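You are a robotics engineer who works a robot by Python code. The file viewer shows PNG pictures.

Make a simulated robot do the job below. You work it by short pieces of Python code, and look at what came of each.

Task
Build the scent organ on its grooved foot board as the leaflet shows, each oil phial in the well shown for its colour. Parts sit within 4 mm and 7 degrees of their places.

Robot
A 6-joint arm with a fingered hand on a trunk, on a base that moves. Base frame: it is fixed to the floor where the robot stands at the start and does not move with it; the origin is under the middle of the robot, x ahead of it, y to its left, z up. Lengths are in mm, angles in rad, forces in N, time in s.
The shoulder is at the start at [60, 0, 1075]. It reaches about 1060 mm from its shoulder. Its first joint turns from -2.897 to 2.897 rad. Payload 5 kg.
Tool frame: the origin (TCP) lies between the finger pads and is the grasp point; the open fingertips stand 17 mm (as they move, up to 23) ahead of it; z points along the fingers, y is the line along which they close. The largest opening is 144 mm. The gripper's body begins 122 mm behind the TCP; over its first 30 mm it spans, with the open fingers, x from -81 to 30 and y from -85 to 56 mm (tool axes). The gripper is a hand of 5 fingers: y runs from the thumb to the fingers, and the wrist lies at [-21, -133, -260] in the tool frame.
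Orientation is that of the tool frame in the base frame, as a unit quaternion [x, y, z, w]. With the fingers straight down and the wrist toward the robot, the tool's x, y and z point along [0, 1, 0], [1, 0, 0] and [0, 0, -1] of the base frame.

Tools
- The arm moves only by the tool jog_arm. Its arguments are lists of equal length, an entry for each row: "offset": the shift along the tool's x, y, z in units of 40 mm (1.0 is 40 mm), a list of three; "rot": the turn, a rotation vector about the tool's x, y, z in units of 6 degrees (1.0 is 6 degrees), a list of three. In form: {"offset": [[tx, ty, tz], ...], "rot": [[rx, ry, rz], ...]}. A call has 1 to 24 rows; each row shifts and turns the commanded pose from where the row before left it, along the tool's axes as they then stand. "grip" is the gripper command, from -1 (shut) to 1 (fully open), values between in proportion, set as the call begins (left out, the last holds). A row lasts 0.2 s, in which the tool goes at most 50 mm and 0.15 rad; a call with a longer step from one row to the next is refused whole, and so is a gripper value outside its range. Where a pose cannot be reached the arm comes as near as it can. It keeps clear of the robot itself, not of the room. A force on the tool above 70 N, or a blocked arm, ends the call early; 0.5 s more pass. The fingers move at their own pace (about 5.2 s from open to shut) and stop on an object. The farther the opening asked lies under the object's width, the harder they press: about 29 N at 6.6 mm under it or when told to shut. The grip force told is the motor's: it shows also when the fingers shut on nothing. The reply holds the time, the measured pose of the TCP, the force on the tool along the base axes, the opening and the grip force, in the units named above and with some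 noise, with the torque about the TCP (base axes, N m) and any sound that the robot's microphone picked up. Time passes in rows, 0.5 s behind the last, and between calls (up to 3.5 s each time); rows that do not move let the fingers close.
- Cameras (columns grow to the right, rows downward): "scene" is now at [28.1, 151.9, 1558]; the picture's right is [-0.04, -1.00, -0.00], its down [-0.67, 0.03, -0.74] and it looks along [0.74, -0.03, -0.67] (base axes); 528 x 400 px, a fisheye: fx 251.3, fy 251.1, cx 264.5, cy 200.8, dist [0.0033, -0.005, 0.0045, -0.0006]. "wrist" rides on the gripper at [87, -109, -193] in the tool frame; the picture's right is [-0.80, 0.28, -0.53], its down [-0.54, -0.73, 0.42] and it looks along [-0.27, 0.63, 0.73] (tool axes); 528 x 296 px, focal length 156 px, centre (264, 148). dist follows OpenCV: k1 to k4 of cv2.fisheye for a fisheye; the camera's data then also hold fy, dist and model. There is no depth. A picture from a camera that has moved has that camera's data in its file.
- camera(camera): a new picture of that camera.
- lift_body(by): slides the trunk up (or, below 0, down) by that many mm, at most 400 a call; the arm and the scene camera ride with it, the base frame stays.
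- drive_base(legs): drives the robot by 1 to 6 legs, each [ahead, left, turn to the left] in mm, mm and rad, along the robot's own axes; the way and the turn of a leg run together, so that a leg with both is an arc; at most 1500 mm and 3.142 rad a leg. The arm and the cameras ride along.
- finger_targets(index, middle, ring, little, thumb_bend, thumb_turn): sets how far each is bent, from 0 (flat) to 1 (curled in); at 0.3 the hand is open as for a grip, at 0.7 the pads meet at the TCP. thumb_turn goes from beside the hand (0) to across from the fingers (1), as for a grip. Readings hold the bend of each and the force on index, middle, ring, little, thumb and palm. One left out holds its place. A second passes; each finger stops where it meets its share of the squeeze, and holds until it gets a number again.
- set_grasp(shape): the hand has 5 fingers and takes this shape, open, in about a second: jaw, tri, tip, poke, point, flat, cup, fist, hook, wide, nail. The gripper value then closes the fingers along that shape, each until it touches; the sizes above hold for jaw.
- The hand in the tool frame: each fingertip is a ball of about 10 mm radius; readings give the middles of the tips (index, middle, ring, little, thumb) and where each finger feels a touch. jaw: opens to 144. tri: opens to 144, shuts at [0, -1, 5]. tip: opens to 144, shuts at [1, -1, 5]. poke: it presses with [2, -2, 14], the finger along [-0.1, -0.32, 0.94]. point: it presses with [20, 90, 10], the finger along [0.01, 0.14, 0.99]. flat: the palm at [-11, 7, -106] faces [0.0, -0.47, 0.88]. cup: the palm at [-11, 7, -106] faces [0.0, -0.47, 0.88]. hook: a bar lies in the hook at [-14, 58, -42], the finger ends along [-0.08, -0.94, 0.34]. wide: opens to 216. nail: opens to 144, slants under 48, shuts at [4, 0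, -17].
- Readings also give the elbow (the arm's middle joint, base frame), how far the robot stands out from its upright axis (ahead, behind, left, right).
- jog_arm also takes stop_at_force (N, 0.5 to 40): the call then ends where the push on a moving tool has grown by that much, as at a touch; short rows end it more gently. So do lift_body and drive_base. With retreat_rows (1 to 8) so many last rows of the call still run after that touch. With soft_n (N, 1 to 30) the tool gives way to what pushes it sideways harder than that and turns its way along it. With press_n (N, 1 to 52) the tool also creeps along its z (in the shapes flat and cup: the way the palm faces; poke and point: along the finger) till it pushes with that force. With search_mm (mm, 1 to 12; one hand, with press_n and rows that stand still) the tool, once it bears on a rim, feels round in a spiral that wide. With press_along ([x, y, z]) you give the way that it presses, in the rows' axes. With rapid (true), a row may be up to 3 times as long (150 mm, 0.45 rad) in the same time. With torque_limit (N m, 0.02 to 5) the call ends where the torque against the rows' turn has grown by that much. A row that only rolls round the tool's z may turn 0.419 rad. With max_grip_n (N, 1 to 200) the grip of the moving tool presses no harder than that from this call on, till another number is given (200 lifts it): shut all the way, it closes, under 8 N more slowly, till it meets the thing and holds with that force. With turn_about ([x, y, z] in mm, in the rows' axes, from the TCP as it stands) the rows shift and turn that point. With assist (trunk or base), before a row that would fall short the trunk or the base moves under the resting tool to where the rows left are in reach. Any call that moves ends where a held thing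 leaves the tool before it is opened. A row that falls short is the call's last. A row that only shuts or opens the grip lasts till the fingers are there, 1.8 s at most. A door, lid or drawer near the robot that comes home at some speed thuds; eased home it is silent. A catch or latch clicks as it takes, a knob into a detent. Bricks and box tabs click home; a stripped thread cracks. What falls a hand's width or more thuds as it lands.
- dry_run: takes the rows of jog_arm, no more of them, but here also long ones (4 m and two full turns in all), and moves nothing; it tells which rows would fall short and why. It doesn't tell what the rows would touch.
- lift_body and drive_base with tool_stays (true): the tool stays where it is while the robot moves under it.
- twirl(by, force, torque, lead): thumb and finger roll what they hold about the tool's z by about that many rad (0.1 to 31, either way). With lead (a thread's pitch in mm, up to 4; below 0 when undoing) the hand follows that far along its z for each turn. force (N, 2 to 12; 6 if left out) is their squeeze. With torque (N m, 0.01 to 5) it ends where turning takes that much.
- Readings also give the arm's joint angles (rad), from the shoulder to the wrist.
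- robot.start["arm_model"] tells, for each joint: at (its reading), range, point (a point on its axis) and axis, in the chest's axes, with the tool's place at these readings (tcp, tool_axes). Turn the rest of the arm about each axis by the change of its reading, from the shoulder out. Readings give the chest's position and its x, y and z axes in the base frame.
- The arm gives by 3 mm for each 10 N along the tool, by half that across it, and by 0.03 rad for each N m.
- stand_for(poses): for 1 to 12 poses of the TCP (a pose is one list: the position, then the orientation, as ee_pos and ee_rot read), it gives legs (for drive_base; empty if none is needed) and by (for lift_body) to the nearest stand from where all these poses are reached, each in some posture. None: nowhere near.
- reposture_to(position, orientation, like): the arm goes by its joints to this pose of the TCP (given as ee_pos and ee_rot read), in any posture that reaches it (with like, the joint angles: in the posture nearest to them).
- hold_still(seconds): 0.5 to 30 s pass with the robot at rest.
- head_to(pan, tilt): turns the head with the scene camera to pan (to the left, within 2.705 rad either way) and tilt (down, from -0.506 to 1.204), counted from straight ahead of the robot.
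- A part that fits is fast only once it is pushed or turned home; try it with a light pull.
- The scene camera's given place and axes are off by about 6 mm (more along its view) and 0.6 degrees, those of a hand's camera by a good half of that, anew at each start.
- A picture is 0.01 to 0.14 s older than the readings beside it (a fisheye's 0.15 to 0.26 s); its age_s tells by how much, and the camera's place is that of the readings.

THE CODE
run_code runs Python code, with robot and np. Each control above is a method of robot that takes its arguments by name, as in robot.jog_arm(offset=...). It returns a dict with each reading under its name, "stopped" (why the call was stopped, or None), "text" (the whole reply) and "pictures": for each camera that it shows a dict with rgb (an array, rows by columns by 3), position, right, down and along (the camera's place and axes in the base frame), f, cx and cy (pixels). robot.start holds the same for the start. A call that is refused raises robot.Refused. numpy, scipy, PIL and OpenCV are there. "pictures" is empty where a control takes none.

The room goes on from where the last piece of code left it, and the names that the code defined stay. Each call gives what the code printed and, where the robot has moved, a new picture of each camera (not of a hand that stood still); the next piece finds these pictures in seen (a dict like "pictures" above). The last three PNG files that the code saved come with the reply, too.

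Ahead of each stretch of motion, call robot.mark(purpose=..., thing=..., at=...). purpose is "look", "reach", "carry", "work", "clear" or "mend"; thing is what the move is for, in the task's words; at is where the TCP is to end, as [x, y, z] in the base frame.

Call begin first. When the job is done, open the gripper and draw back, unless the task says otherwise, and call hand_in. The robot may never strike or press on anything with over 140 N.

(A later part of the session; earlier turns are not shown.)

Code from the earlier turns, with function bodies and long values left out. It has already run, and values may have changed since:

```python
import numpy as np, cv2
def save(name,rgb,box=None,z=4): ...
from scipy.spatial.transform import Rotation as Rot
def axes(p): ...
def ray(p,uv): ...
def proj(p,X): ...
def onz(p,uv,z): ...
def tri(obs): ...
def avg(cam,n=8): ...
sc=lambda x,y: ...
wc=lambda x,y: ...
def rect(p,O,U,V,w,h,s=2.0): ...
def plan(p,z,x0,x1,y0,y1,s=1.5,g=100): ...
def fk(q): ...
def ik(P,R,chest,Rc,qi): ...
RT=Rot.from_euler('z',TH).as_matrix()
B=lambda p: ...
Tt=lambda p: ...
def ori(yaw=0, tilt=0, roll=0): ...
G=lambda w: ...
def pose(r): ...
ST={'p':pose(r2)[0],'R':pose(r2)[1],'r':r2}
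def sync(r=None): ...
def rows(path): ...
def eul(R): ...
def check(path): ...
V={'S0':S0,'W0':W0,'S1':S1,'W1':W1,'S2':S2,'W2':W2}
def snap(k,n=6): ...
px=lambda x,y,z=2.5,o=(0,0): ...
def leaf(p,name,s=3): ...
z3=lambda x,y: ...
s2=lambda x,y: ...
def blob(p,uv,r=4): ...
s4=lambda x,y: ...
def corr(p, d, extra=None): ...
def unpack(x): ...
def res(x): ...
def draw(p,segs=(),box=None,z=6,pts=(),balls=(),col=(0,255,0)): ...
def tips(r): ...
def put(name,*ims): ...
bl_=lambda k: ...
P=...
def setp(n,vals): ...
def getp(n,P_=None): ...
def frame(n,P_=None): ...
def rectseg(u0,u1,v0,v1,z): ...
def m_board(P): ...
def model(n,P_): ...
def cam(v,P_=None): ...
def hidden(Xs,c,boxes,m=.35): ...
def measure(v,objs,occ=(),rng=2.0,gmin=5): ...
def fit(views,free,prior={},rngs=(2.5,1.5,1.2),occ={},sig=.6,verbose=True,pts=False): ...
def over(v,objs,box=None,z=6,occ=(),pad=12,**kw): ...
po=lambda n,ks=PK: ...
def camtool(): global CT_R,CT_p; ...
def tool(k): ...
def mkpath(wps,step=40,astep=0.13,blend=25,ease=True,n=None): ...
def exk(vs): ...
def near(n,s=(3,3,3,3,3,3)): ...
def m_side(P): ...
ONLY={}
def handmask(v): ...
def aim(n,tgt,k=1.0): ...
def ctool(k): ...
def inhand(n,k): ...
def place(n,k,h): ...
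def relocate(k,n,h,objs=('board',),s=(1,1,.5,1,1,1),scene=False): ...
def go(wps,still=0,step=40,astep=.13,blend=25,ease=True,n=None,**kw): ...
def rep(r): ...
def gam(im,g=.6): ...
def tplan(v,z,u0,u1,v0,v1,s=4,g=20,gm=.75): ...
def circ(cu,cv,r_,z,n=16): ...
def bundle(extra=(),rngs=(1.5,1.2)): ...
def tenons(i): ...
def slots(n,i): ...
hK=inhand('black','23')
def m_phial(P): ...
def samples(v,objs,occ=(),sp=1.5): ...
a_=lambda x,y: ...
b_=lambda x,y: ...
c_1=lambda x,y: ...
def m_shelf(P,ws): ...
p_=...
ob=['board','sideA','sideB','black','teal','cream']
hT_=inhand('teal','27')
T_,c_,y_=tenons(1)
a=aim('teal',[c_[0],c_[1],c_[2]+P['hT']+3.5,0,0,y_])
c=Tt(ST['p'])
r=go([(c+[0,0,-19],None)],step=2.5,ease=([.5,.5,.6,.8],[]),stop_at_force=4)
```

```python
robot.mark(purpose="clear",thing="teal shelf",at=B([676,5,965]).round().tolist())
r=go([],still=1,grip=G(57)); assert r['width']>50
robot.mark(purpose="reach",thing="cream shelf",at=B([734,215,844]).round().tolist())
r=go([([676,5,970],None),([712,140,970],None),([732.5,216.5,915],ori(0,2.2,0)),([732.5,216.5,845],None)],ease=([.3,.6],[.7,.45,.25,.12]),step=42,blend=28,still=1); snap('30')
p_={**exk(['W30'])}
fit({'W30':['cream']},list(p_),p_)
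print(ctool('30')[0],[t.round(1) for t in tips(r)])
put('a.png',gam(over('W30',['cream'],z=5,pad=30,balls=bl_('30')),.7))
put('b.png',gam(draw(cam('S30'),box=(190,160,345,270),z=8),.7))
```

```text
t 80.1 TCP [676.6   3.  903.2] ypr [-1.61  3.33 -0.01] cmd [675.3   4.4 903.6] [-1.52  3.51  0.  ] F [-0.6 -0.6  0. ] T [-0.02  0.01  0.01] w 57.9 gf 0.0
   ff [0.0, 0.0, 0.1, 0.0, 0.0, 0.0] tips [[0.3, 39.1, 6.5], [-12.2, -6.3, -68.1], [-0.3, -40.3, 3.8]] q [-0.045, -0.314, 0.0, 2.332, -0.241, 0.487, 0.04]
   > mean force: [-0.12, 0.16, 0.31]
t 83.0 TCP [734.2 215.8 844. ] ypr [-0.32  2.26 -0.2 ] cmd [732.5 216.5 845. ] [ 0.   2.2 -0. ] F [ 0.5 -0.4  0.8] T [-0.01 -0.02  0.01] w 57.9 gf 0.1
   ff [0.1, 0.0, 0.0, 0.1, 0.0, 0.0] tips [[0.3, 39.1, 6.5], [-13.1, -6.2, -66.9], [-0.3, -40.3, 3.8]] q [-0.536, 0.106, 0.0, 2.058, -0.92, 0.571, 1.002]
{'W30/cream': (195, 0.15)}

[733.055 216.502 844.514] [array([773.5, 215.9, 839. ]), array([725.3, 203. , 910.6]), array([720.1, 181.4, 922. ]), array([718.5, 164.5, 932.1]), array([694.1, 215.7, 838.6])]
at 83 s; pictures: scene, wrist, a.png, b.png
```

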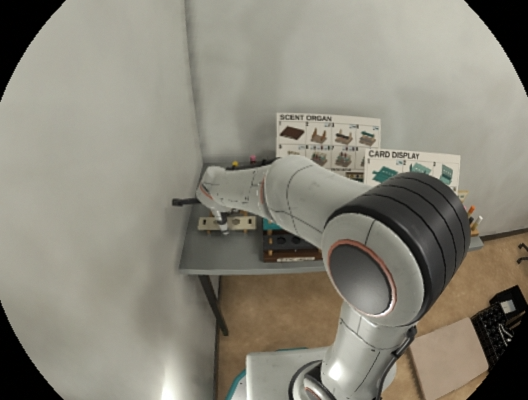

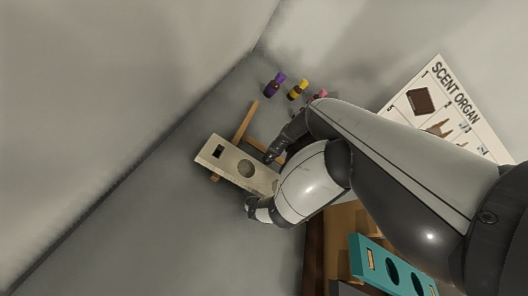

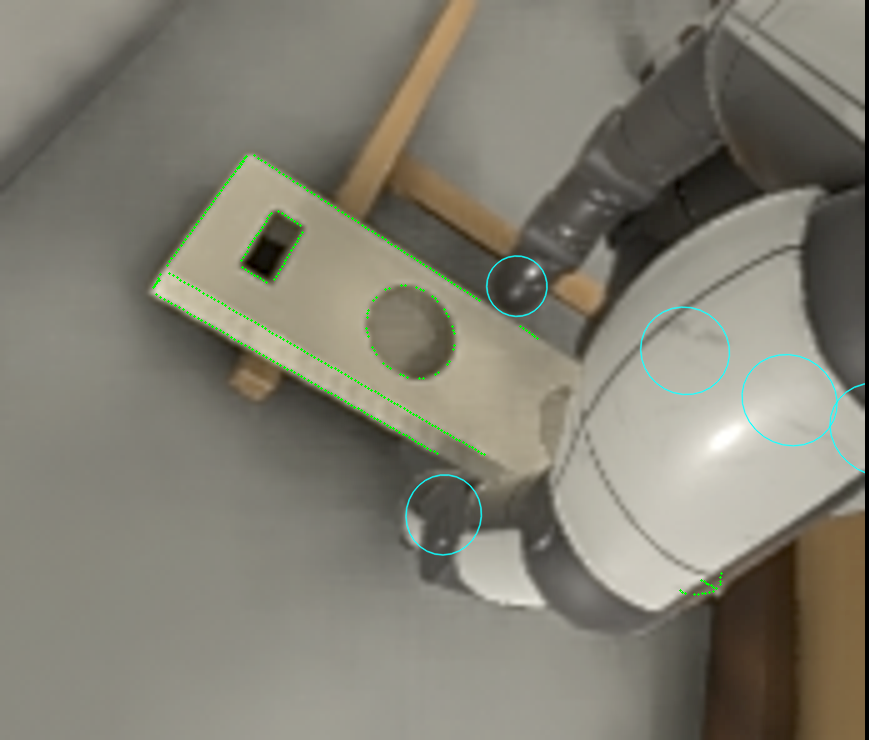

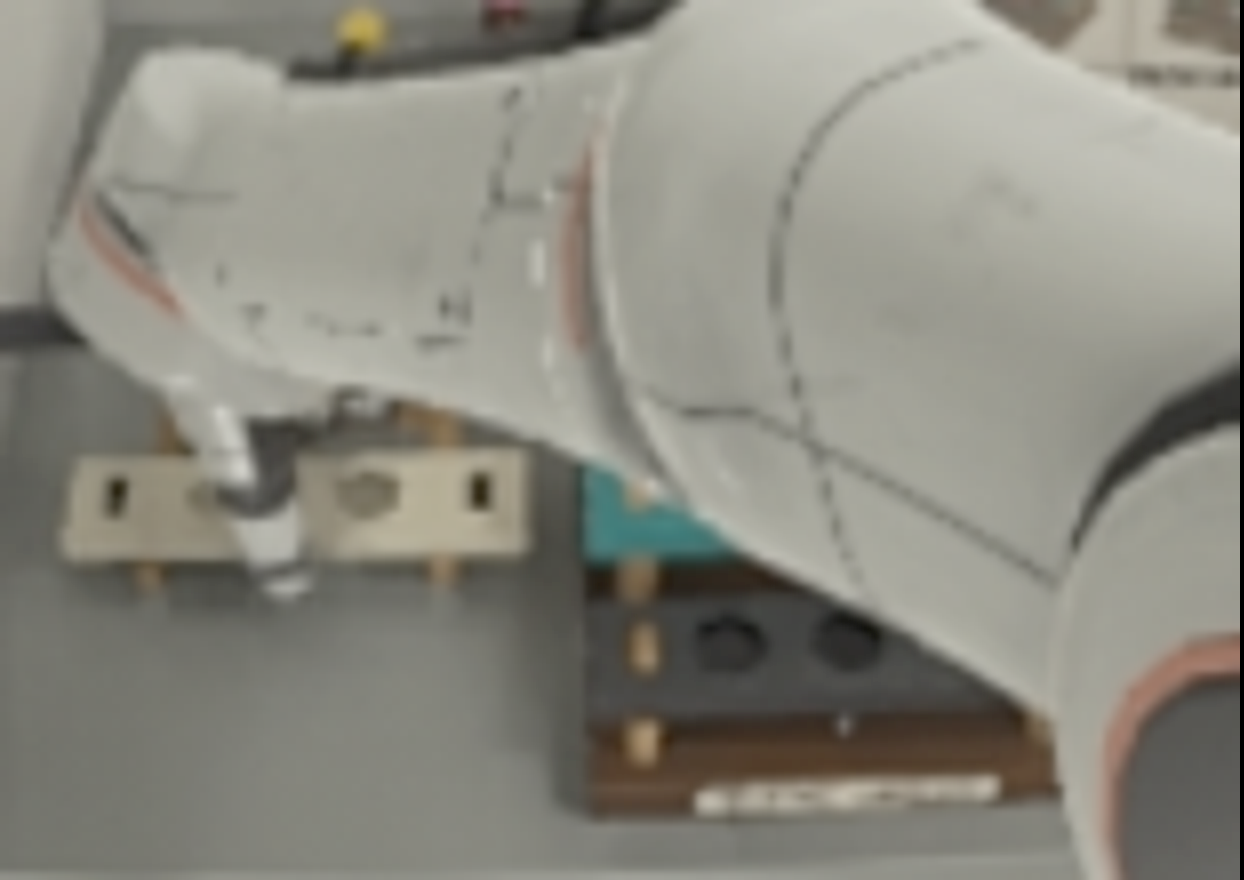

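```python
hC=inhand('cream','30')
r=go([],still=1,grip=-1,max_grip_n=20)
assert r['grip_force']>10 and r['width']>36
robot.mark(purpose="carry",thing="cream shelf",at=B([724,5.5,937]).round().tolist())
r=go([([732.5,216.5,985],None),([723,6,985],ori(-.3,2.3,0)),([723,6,968],None)],ease=([.12,.25,.5,.75],[.6,.3,.15]),step=38,blend=28,still=1); snap('31',14)
setp('teal',[674.5,4.9,906.8,0,0,-.3])
relocate('31','cream',hC,objs=('board','sideB','black'),s=(1.5,1.5,1.5,2,2,1.5)); slots('cream',2)
put('a.png',gam(over('W31',ob,z=6,pad=10),.7))
put('b.png',gam(draw(cam('S31'),box=(245,175,345,270),z=10),.7))
```

```text
t 84.9 TCP [734.7 215.8 844. ] ypr [-0.32  2.51 -0.14] cmd [732.5 216.5 845. ] [ 0.   2.2 -0. ] F [ 0.   0.8 -1. ] T [-0.02 -0.01  0.  ] w 37.7 gf 19.8
   ff [18.6, 0.1, 0.0, 0.1, 18.5, 0.0] tips [[-0.5, 27.5, 6.4], [-11.8, -5.2, -78.0], [-0.2, -31.1, 3.5]] q [-0.536, 0.108, 0.0, 2.056, -0.92, 0.569, 1.002]
   > mean force: [0.04, 0.08, 0.21]
   > touch: [[-0.2, 21.3, 4.2], -, -, -, [0.1, -23.0, 4.1]]
t 88.3 TCP [723.8   5.8 968.2] ypr [-0.32  2.44 -0.05] cmd [723.   6. 968.] [-0.3  2.3 -0. ] F [1.2 0.4 0.2] T [-0.03 -0.01 -0.02] w 37.3 gf 20.2
   ff [18.5, 0.1, 0.0, 0.0, 18.4, 0.0] tips [[-0.5, 27.5, 6.4], [-12.0, -3.4, -83.1], [-1.8, -31.0, 4.1]] q [-0.037, -0.215, 0.0, 2.077, -0.23, 0.688, -0.099]
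   > touch: [[0.2, 21.0, 4.1], -, -, -, [-1.2, -22.7, 3.9]]
pred [723.716   4.202 967.759   0.071  -0.07   -0.236]
{'W31/board': (193, 0.31), 'W31/sideB': (96, 0.49), 'W31/black': (380, 0.15), 'W31/cream': (181, 0.1)}
cream.u=722.90(0.31) cream.v=3.74(0.17) cream.z=968.67(0.56) cream.ru=0.35(0.46) cream.rv=1.03(0.57) cream.rz=-0.12(0.27)
slot bottom minus tenon top  L [-2.18 -0.81 19.44]  R [-1.68 -0.75 18.53]
at 88 s; pictures: scene, wrist, a.png, b.png
```

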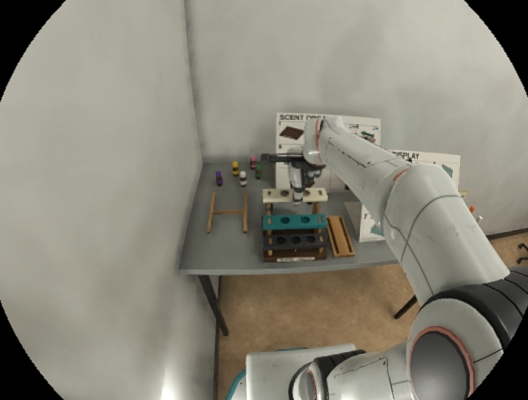

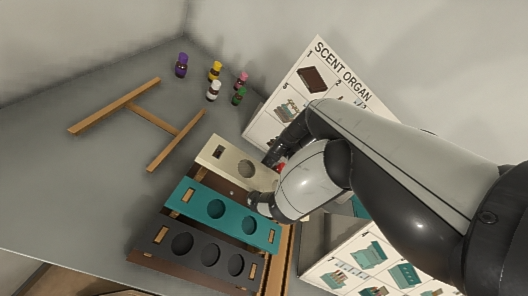

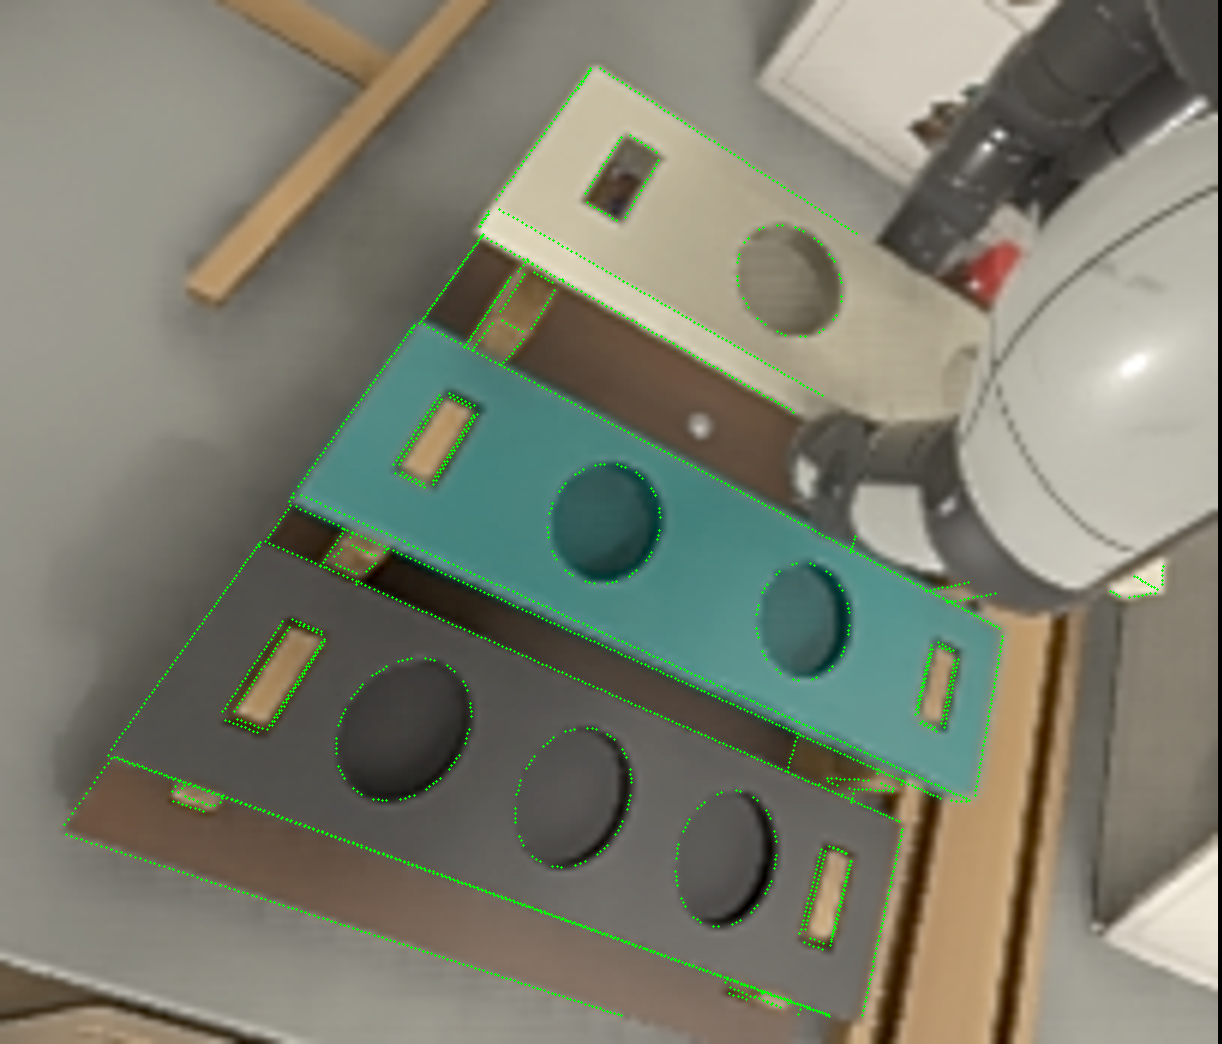

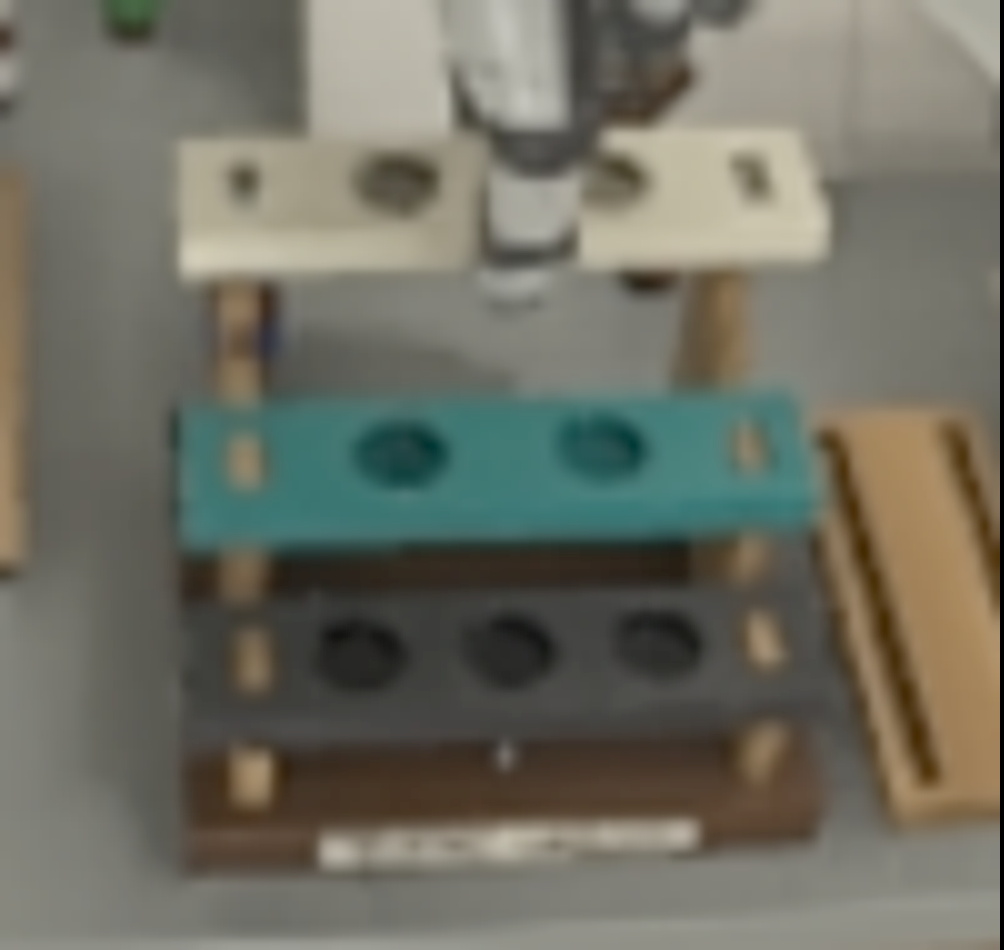

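```python
ONLY['S31']=[[(240,184),(289,184),(291,208),(304,208),(306,186),(335,186),(345,275),(240,275)]]
p_={**exk(['W31','S31']),**near('cream',(1.5,1.5,1.5,2,2,1.5)),**near('teal',(1,1,.5,.05,.05,.5)),**near('black',(.5,.5,.3,.05,.05,.3)),**near('sideA',(.3,.4,.05,.05,.05,.3)),**near('sideB',(.3,.4,.05,.05,.05,.3))}
fit({'W31':ob,'S31':ob},list(p_),p_,rngs=(1.5,1.2,1.0)); slots('cream',2); slots('teal',1); slots('black',0)
hC=inhand('cream','31'); T_,c_,y_=tenons(2); print(T_,y_)
a=aim('cream',[c_[0],c_[1],c_[2]+P['hT']+3.5,0,0,y_],.85); print(a[0],eul(a[1]))
r=go([(a[0]+[0,0,10],a[1]),a],step=5,blend=3,ease=([],[.6,.4,.3]),still=1); snap('32',12)
ONLY['S32']=[[(240,188),(289,188),(291,212),(304,212),(306,190),(335,190),(345,275),(240,275)]]
relocate('32','cream',hC,objs=ob[:5],s=(.4,.4,.4,.4,.5,.3),scene=True); slots('cream',2)
put('a.png',gam(over('W32',ob,z=6,pad=10),.7))
```

```text
{'W31/board': (120, 0.12), 'W31/sideA': (66, 0.26), 'W31/sideB': (80, 0.4), 'W31/black': (379, 0.12), 'W31/teal': (362, 0.11), 'W31/cream': (183, 0.1), 'S31/board': (109, 0.18), 'S31/sideA': (50, 0.18), 'S31/sideB': (51, 0.17), 'S31/black': (179, 0.13), 'S31/teal': (167, 0.13), 'S31/cream': (139, 0.21)}
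cream.u=722.29(0.30) cream.v=3.84(0.19) cream.z=969.84(0.44) cream.ru=0.28(0.33) cream.rv=1.24(0.49) cream.rz=0.01(0.24) teal.u=675.02(0.13) teal.v=4.43(0.18) teal.z=906.83(0.30) teal.ru=0.01(0.05) teal.rv=0.00(0.05) teal.rz=-0.21(0.08) black.u=623.76(0.11) black.v=5.82(0.19) black.z=876.96(0.24) black.ru=0.01(0.05) black.rv=0.00(0.05) black.rz=-0.33(0.08) sideA.u=674.04(0.19) sideA.v=-69.92(0.24) sideA.z=834.47(0.05) sideA.ru=-0.00(0.05) sideA.rv=-0.01(0.05) sideA.rz=-0.32(0.23) sideB.u=675.34(0.20) sideB.v=79.51(0.20) sideB.z=834.48(0.05) sideB.ru=0.01(0.05) sideB.rv=0.01(0.05) sideB.rz=-0.06(0.18)
slot bottom minus tenon top  L [-3.23 -0.45 20.52]  R [-1.89 -0.97 19.79]
slot bottom minus tenon top  L [  0.1    0.01 -12.96]  R [  0.86  -0.73 -12.96]
slot bottom minus tenon top  L [ -0.98   1.35 -12.94]  R [ -0.53   0.39 -12.94]
[array([725.225,  79.44 , 936.348]), array([723.892, -70.193, 936.348])] -0.510337496204249
[725.321   6.765 951.354] [-0.727  3.357 -0.232]
t 90.0 TCP [727.5   6.8 951.6] ypr [-0.55  3.55 -0.3 ] cmd [725.3   6.8 951.4] [-0.73  3.36 -0.23] F [-0.6 -0.1 -0.1] T [-0.02 -0.01  0.01] w 37.4 gf 20.2
   ff [18.6, 0.0, 0.0, 0.1, 18.6, 0.0] tips [[-0.5, 27.5, 6.4], [-12.0, -3.4, -83.1], [-1.8, -31.0, 4.1]] q [-0.042, -0.209, 0.0, 2.121, -0.234, 0.607, -0.047]
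   > touch: [[-0.3, 21.0, 5.2], -, -, -, [-0.8, -23.4, 4.2]]
pred [725.094   4.326 953.093   0.114   0.101  -0.344]
{'W32/board': (130, 0.12), 'W32/sideA': (64, 0.18), 'W32/sideB': (79, 0.42), 'W32/black': (385, 0.15), 'W32/teal': (401, 0.13), 'W32/cream': (177, 0.1), 'S32/board': (111, 0.18), 'S32/sideA': (42, 0.25), 'S32/sideB': (42, 0.19), 'S32/black': (179, 0.16), 'S32/teal': (167, 0.14), 'S32/cream': (141, 0.18)}
cream.u=725.17(0.20) cream.v=4.24(0.13) cream.z=952.79(0.28) cream.ru=-0.02(0.24) cream.rv=-0.03(0.36) cream.rz=-0.40(0.17)
slot bottom minus tenon top  L [ 0.47 -0.13  3.08]  R [ 0.77 -0.65  3.12]
at 90 s; pictures: scene, wrist, a.png
```

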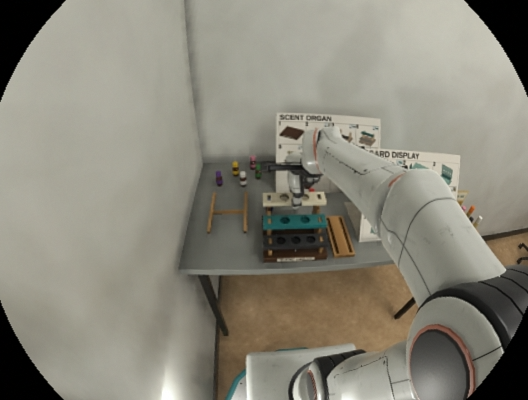

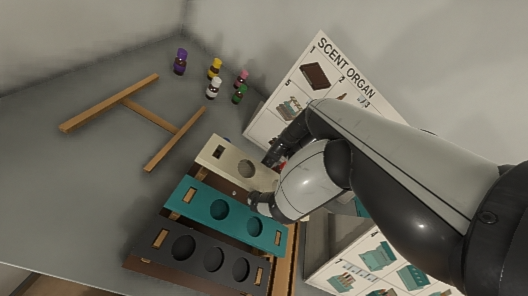

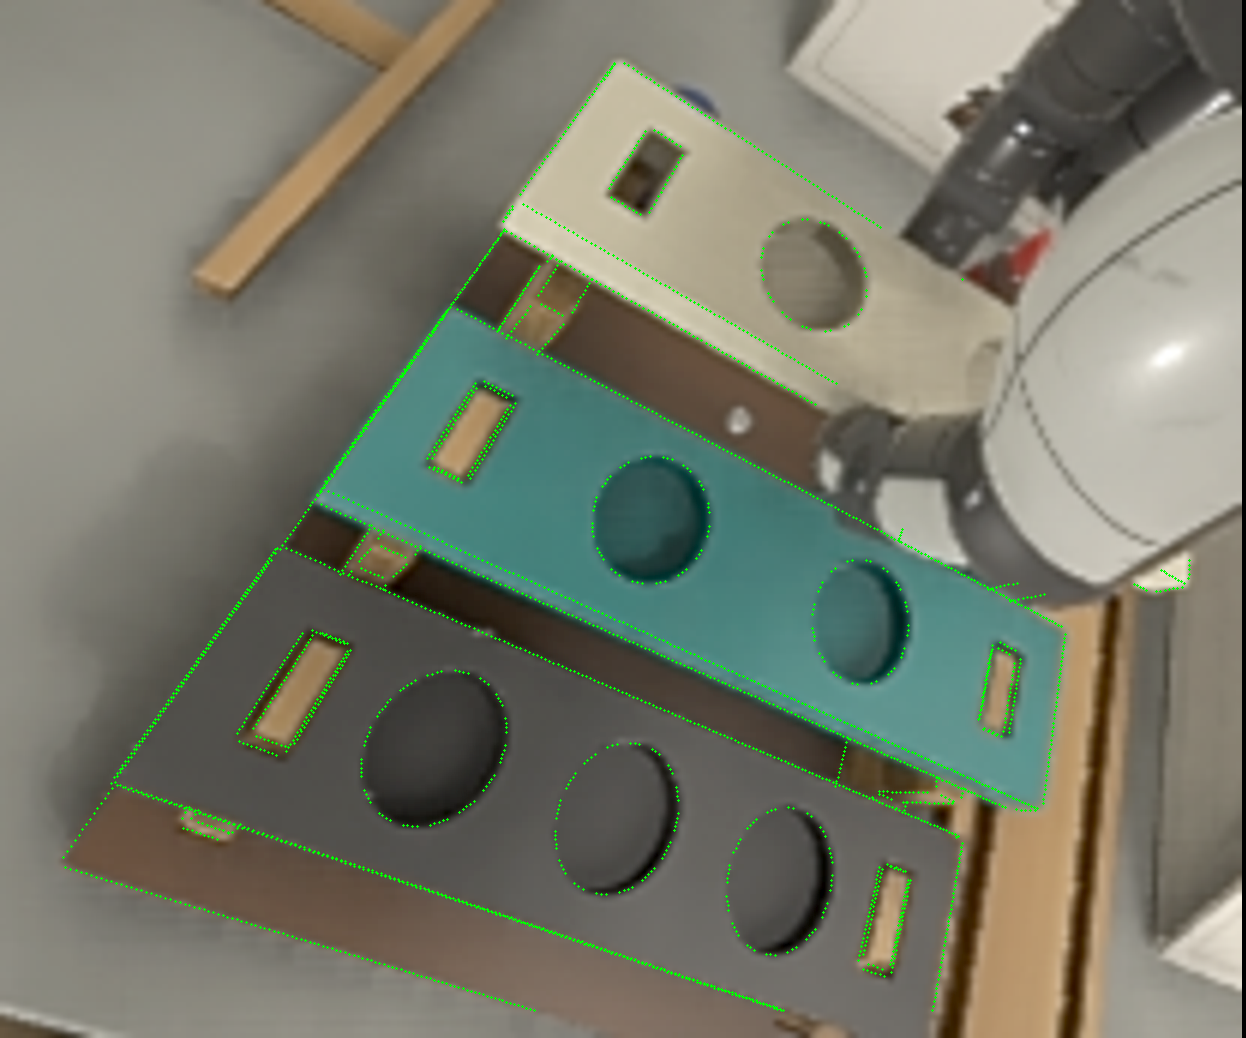

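```python
c=Tt(ST['p'])
r=go([(c+[-.6,.3,-1],None),(c+[-.6,.3,-19.5],None)],step=2.5,blend=0,ease=([.5,.5,.6,.8],[]),stop_at_force=4); snap('33',8)
relocate('33','cream',hC,objs=ob[:5],s=(.6,.6,.6,4,2,1)); slots('cream',2)
put('a.png',gam(over('W33',ob,z=6,pad=10),.7))
put('b.png',gam(draw(cam('S33'),box=(255,185,340,270),z=10),.7))
```

```text
t 92.0 TCP [725.7   5.8 944.1] ypr [-0.71  3.55 -0.3 ] cmd [724.7   7.1 944.1] [-0.73  3.36 -0.23] F [-1.7 -0.2 -0.7] T [-0.03  0.03 -0.01] w 37.3 gf 19.9
   ff [18.0, 0.0, 0.0, 0.1, 20.2, 0.0] tips [[-0.5, 27.5, 6.4], [-11.6, -2.8, -84.3], [-2.2, -31.1, 3.9]] q [-0.045, -0.204, 0.0, 2.136, -0.237, 0.585, -0.028]
   > touch: [[-0.3, 21.6, 5.1], -, -, -, [-1.5, -22.4, 4.3]]
   > stopped in row 7: the force on the tool changed by as much as was asked; the commanded pose now lies on the row's line, as far along as the tool got
pred [724.568   5.19  944.941   0.158   0.152  -0.465]
{'W33/board': (128, 0.09), 'W33/sideA': (60, 0.27), 'W33/sideB': (75, 0.37), 'W33/black': (392, 0.15), 'W33/teal': (384, 0.11), 'W33/cream': (181, 0.13)}
cream.u=724.47(0.25) cream.v=5.01(0.15) cream.z=944.63(0.39) cream.ru=-3.36(0.46) cream.rv=0.49(0.65) cream.rz=0.24(0.26)
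slot bottom minus tenon top  L [-1.21 -0.27 -9.43]  R [ 0.81 -0.53 -0.64]
at 92 s; pictures: scene, wrist, a.png, b.png
```

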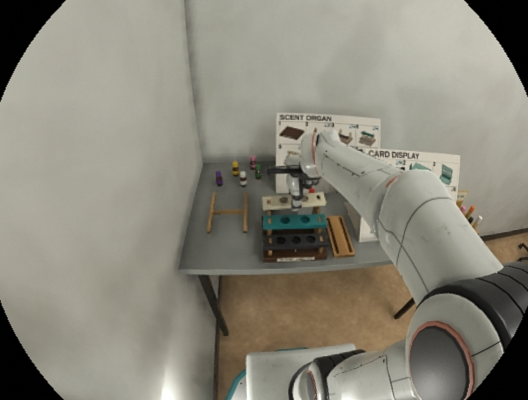

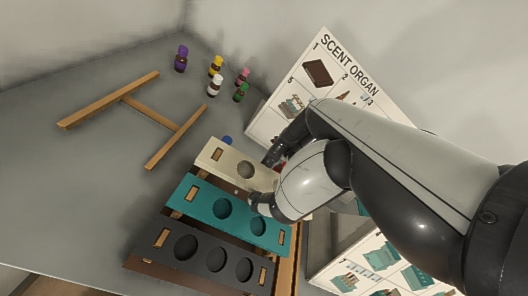

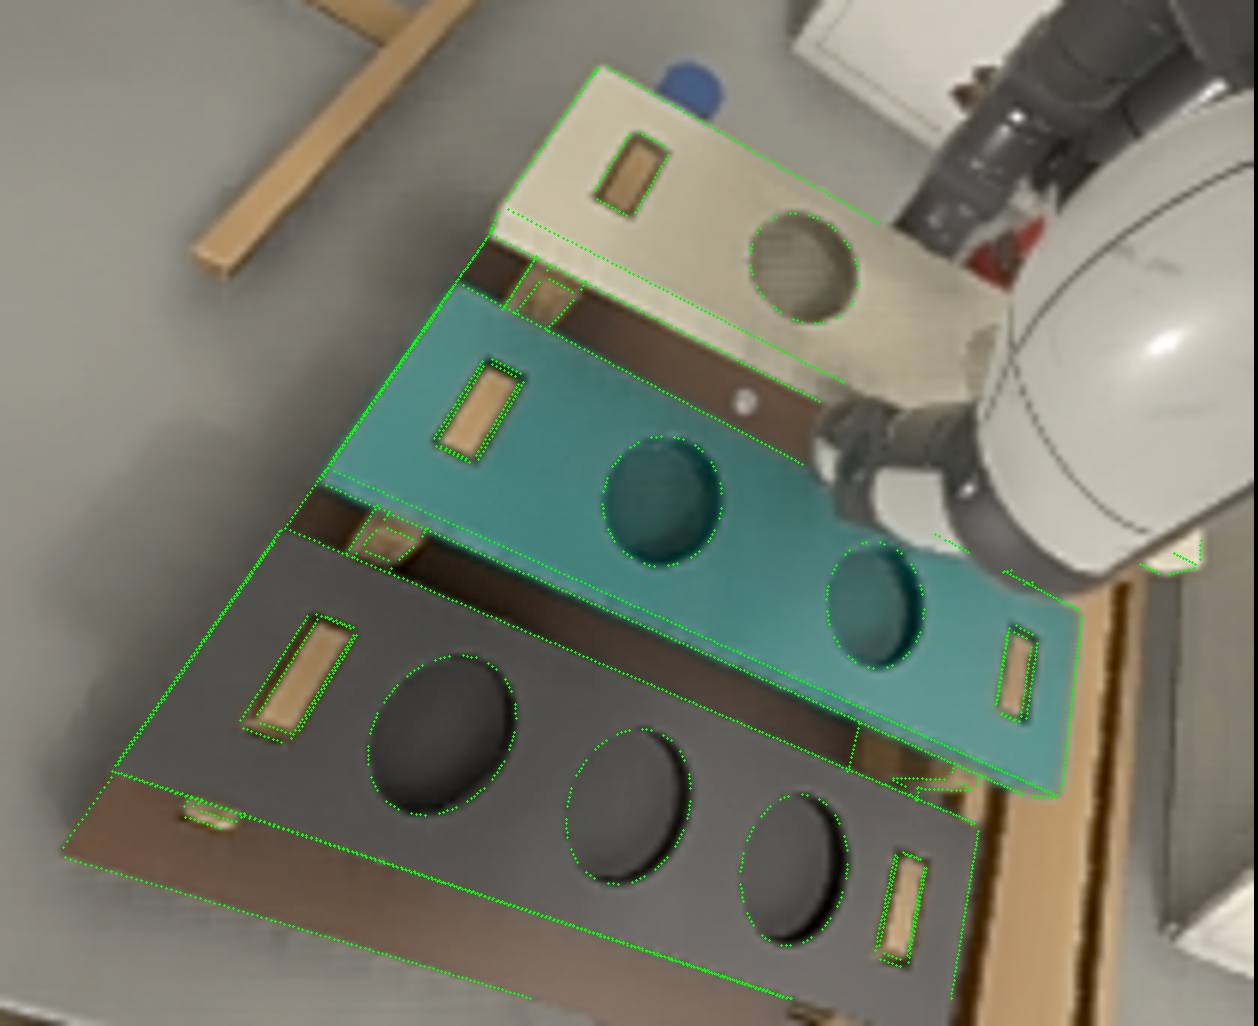

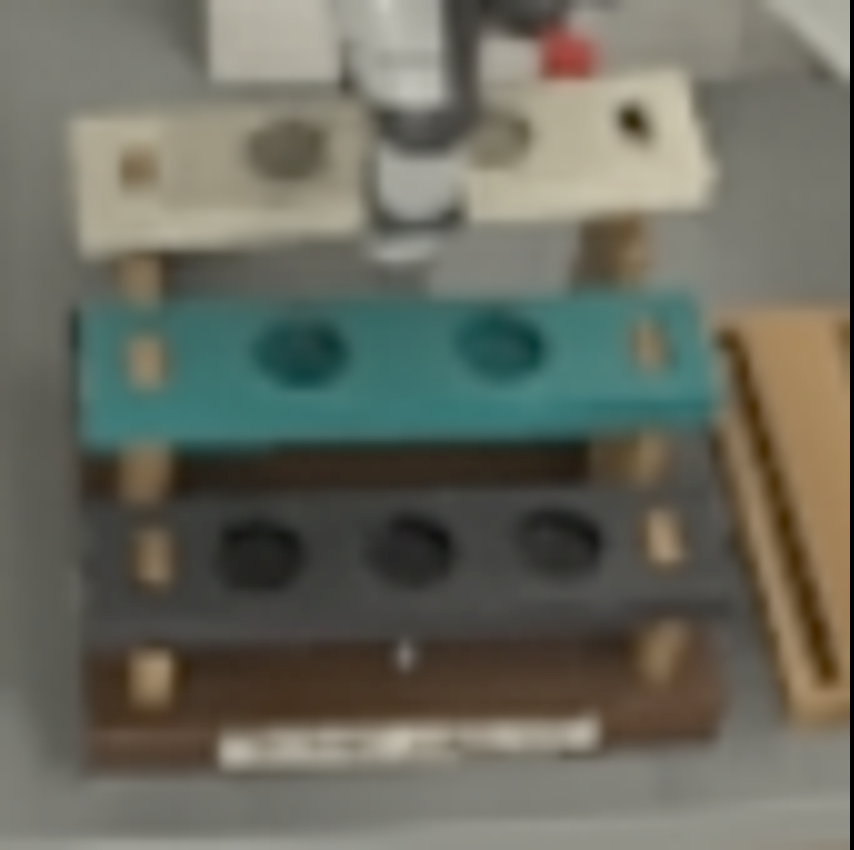

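```python
V['S33']=avg('scene',20); V['W33']=avg('wrist',20)
ONLY['S33']=[[(240,188),(289,188),(291,213),(303,213),(305,193),(316,193),(316,188),(335,188),(345,275),(240,275)]]
p_={**exk(['W33','S33']),**near('cream',(1,1,1,2,2,1))}
fit({'W33':ob,'S33':ob},list(p_),p_,rngs=(1.2,1.0,1.0)); slots('cream',2)
put('a.png',gam(over('S33',ob,z=14,pad=4),.8))
put('b.png',tplan('W33',906.7,645,705,-100,110,6,10),)
put('c.png',tplan('W31',906.7,645,705,-100,110,6,10))
im=np.vstack([tplan('W33',906.7,645,705,-100,110,6,100),tplan('W31',906.7,645,705,-100,110,6,100),tplan('W33',876.8,595,655,-100,110,6,100)]); put('b.png',im)
put('c.png',gam(over('W33',['cream'],z=9,pad=4),.9))
```

```text
{'W33/board': (129, 0.1), 'W33/sideA': (59, 0.27), 'W33/sideB': (75, 0.33), 'W33/black': (397, 0.16), 'W33/teal': (381, 0.11), 'W33/cream': (181, 0.14), 'S33/board': (110, 0.18), 'S33/sideA': (43, 0.17), 'S33/sideB': (35, 0.25), 'S33/black': (174, 0.15), 'S33/teal': (165, 0.15), 'S33/cream': (138, 0.16)}
cream.u=724.75(0.26) cream.v=5.01(0.14) cream.z=944.20(0.39) cream.ru=-3.74(0.35) cream.rv=0.04(0.57) cream.rz=0.16(0.23)
slot bottom minus tenon top  L [ -0.7   -0.39 -10.36]  R [ 1.07 -0.59 -0.56]
at 92 s; pictures: a.png, b.png, c.png
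```

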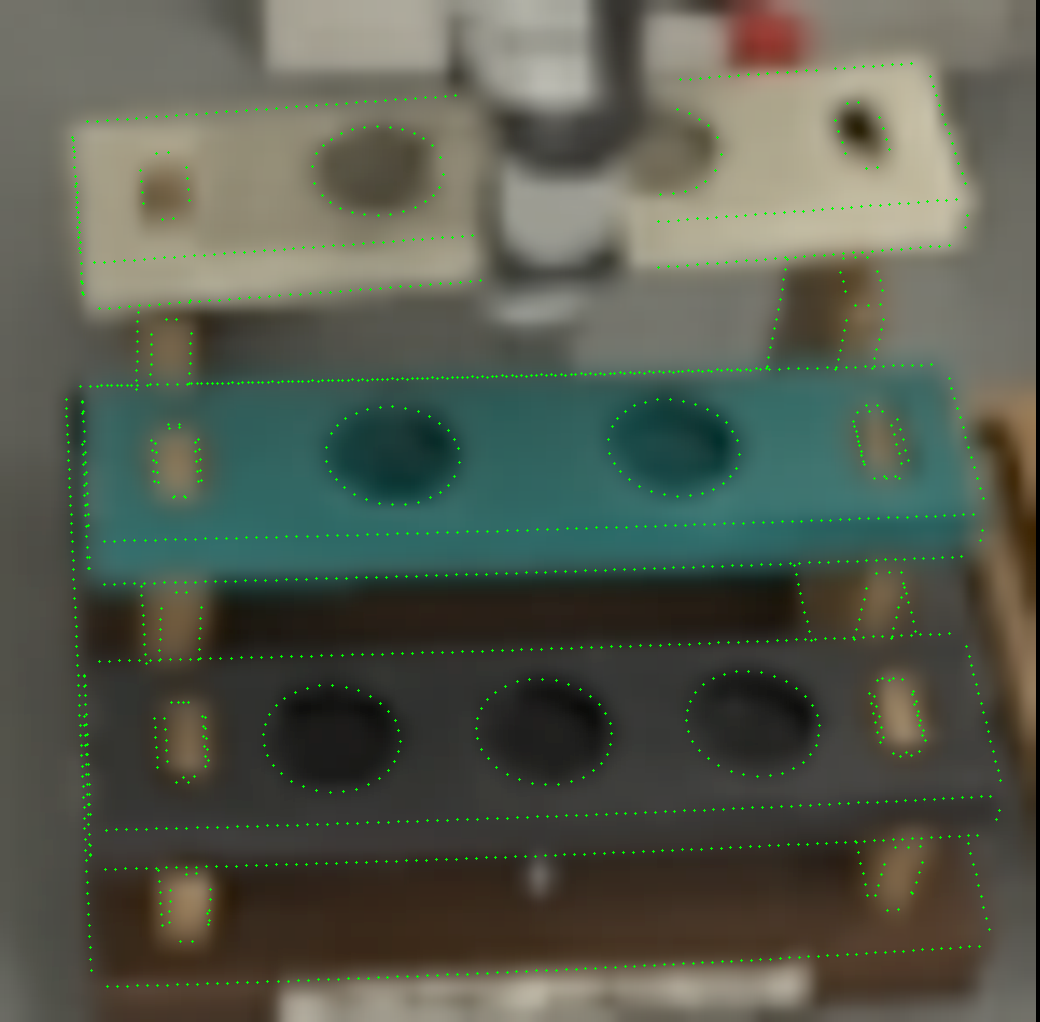

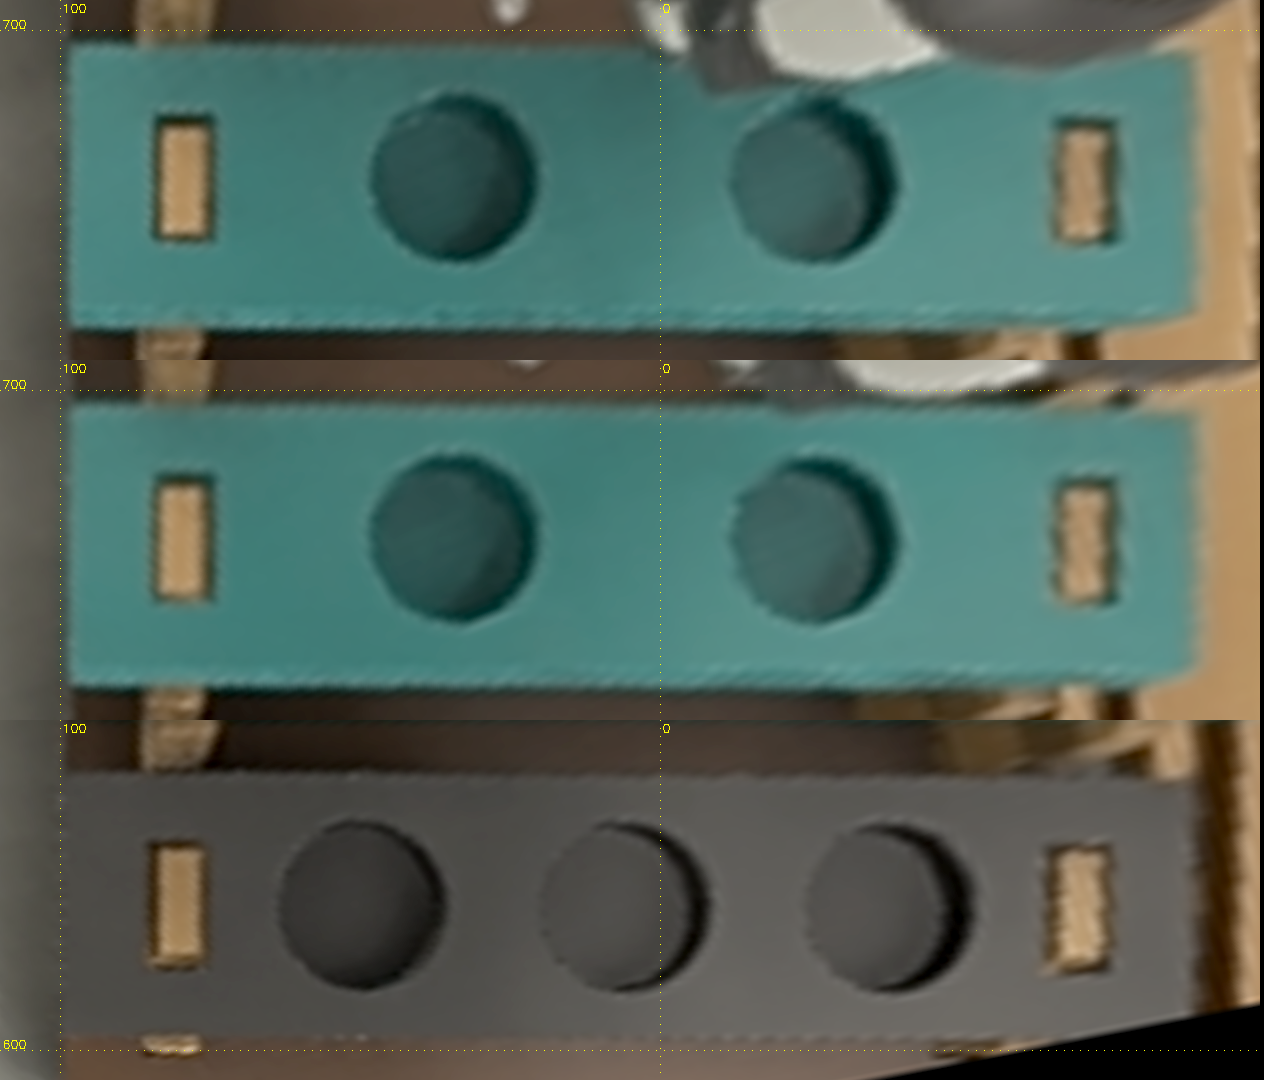

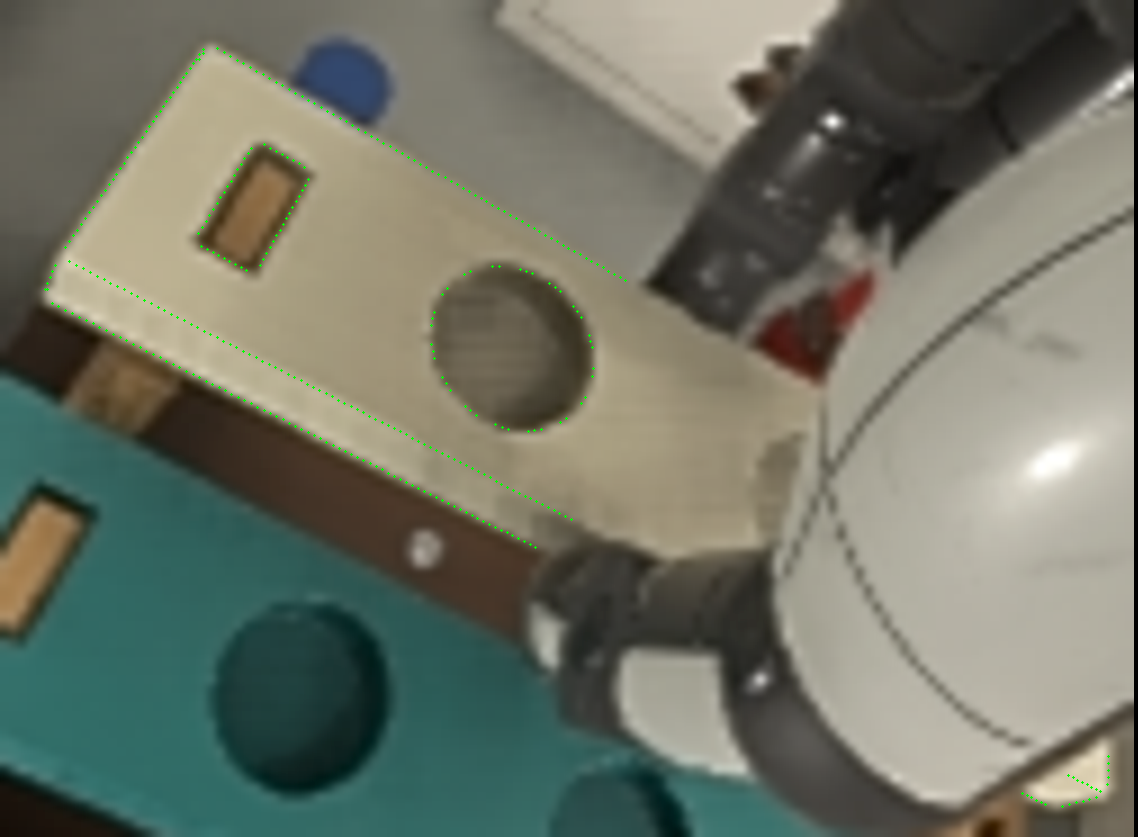

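```python
c=Tt(ST['p']); Rz=lambda a:Rot.from_euler('z',a,degrees=True).as_matrix(); Ru=lambda a:RT@Rot.from_euler('x',a,degrees=True).as_matrix()@RT.T
R1=Rz(-.6)@ST['R']; R2=Ru(3.6)@R1
r=go([(c+[-.3,0,.9],R1),(c+[-.3,0,-4.6],R2),(c+[-.3,0,-11],None)],step=2.0,astep=.02,blend=0,ease=([.3,.3,.5,.7],[]),stop_at_force=6); snap('34',8)
relocate('34','cream',inhand('cream','33'),objs=ob[:5],s=(.6,.6,.6,4,2,1)); slots('cream',2)
put('a.png',gam(over('W34',ob,z=6,pad=10),.7))
put('b.png',gam(draw(cam('S34'),box=(255,185,340,270),z=10),.7))
```

```text
t 94.7 TCP [725.    6.4 936.5] ypr [-1.54  3.08  3.1 ] cmd [724.4   7.1 936.5] [-1.54  3.27  3.37] F [-1.2  0.  -0.1] T [-0.05  0.03  0.05] w 38.1 gf 20.1
   ff [19.2, 0.0, 0.1, 0.0, 20.3, 0.1] tips [[-0.5, 27.5, 6.4], [-11.6, -2.8, -84.3], [-0.7, -30.8, 3.3]] q [-0.007, -0.197, 0.0, 2.149, -0.096, 0.565, -0.127]
   > touch: [[0.1, 20.4, 4.7], -, -, -, [-1.1, -23.3, 4.0]]
   > stopped in row 10: the force on the tool changed by as much as was asked; the commanded pose now lies on the row's line, as far along as the tool got
pred [724.41    4.508 937.525  -0.3     0.312  -0.419]
{'W34/board': (90, 0.13), 'W34/sideA': (61, 0.27), 'W34/sideB': (74, 0.49), 'W34/black': (401, 0.1), 'W34/teal': (351, 0.11), 'W34/cream': (175, 0.11)}
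cream.u=724.67(0.25) cream.v=4.87(0.14) cream.z=937.79(0.43) cream.ru=0.52(0.56) cream.rv=0.69(0.66) cream.rz=-0.02(0.29)
slot bottom minus tenon top  L [ -0.68   0.63 -11.21]  R [  0.59   0.11 -12.58]
at 95 s; pictures: scene, wrist, a.png, b.png
```

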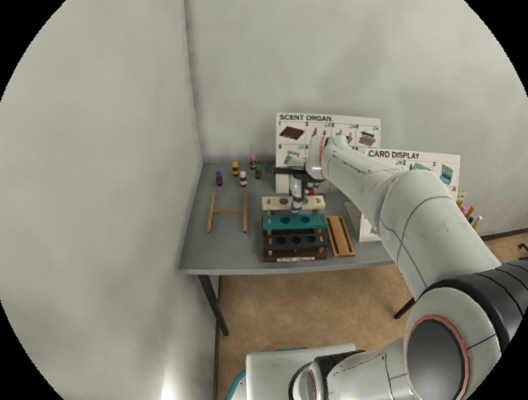

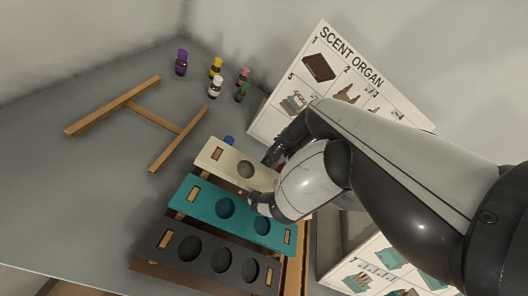

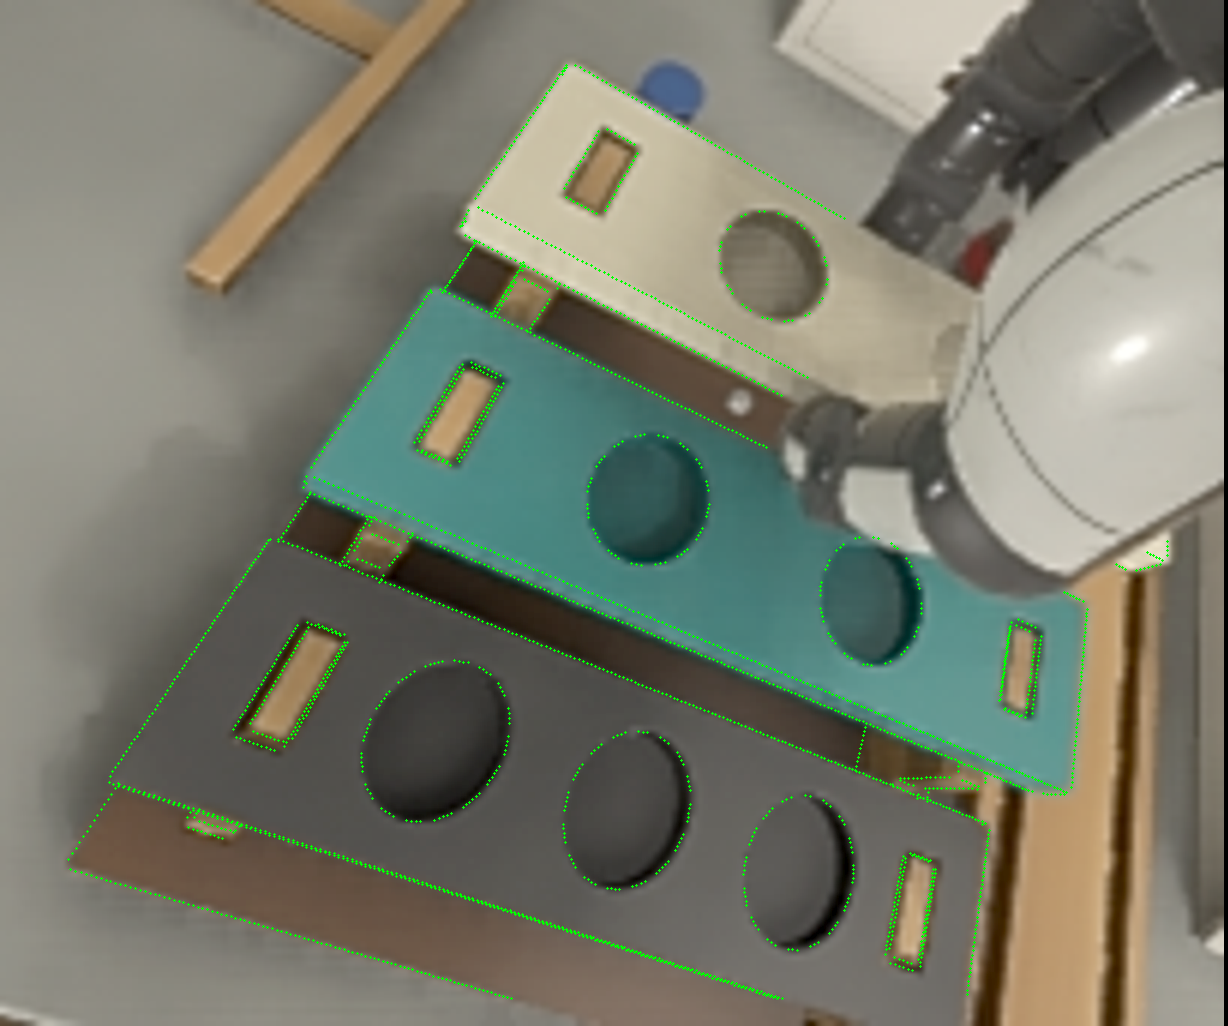

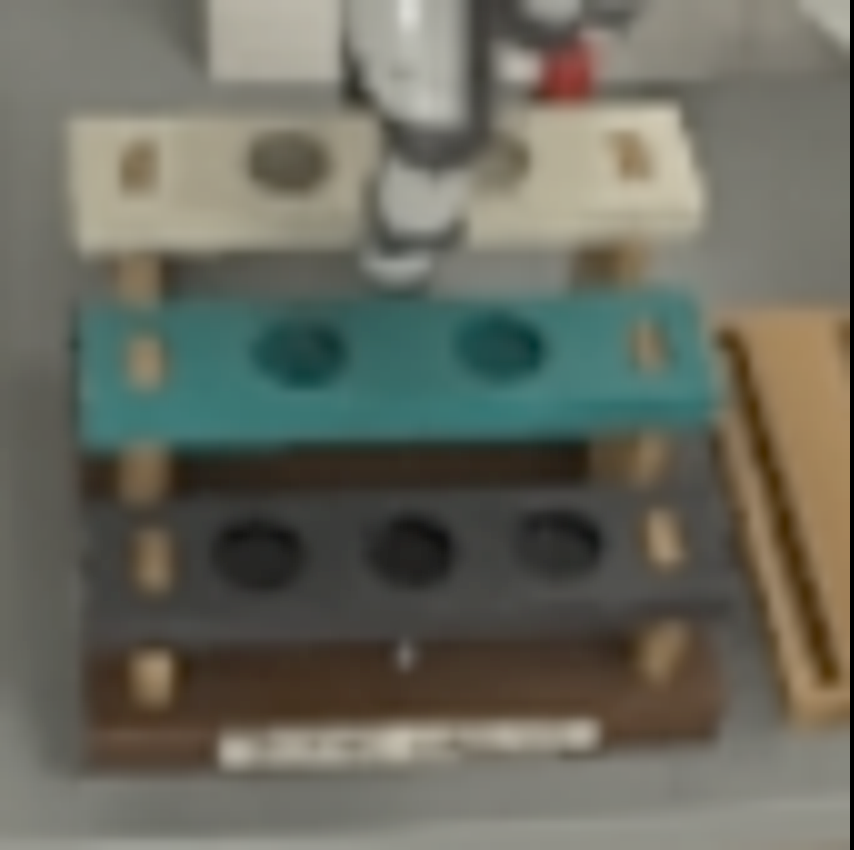

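```python
setp('cream',[724.7,4.8,936.8,0,0,-.1])
put('a.png',tplan('W22',820.7,850,1160,20,400,3,20,.7))
put('b.png',tplan('W8',820.7,850,1160,-120,200,3,20,.7))
put('c.png',tplan('W31',820.7,560,1160,20,400,1.8,40,.7))
for n in ['leafBL','leafTR','leafBR','cardBL','cardTL']: print(n,Tt([P[n+'@%d'%i] for i in range(3)]))
print(Tt(tri([(cam('W1'),px(527,9)),(cam('W19'),(445.5,73)),(cam('W31'),(317,34))])[0]))
```

```text
leafBL [899.663  40.106 822.634]
leafTR [1042.679 -384.501 1083.284]
leafBR [ 886.297 -373.798  830.015]
cardBL [ 644.787 -213.83   824.16 ]
cardTL [ 795.839 -215.911 1082.673]
[1051.349   33.705 1083.712]
at 95 s; pictures: a.png, b.png, c.png
```

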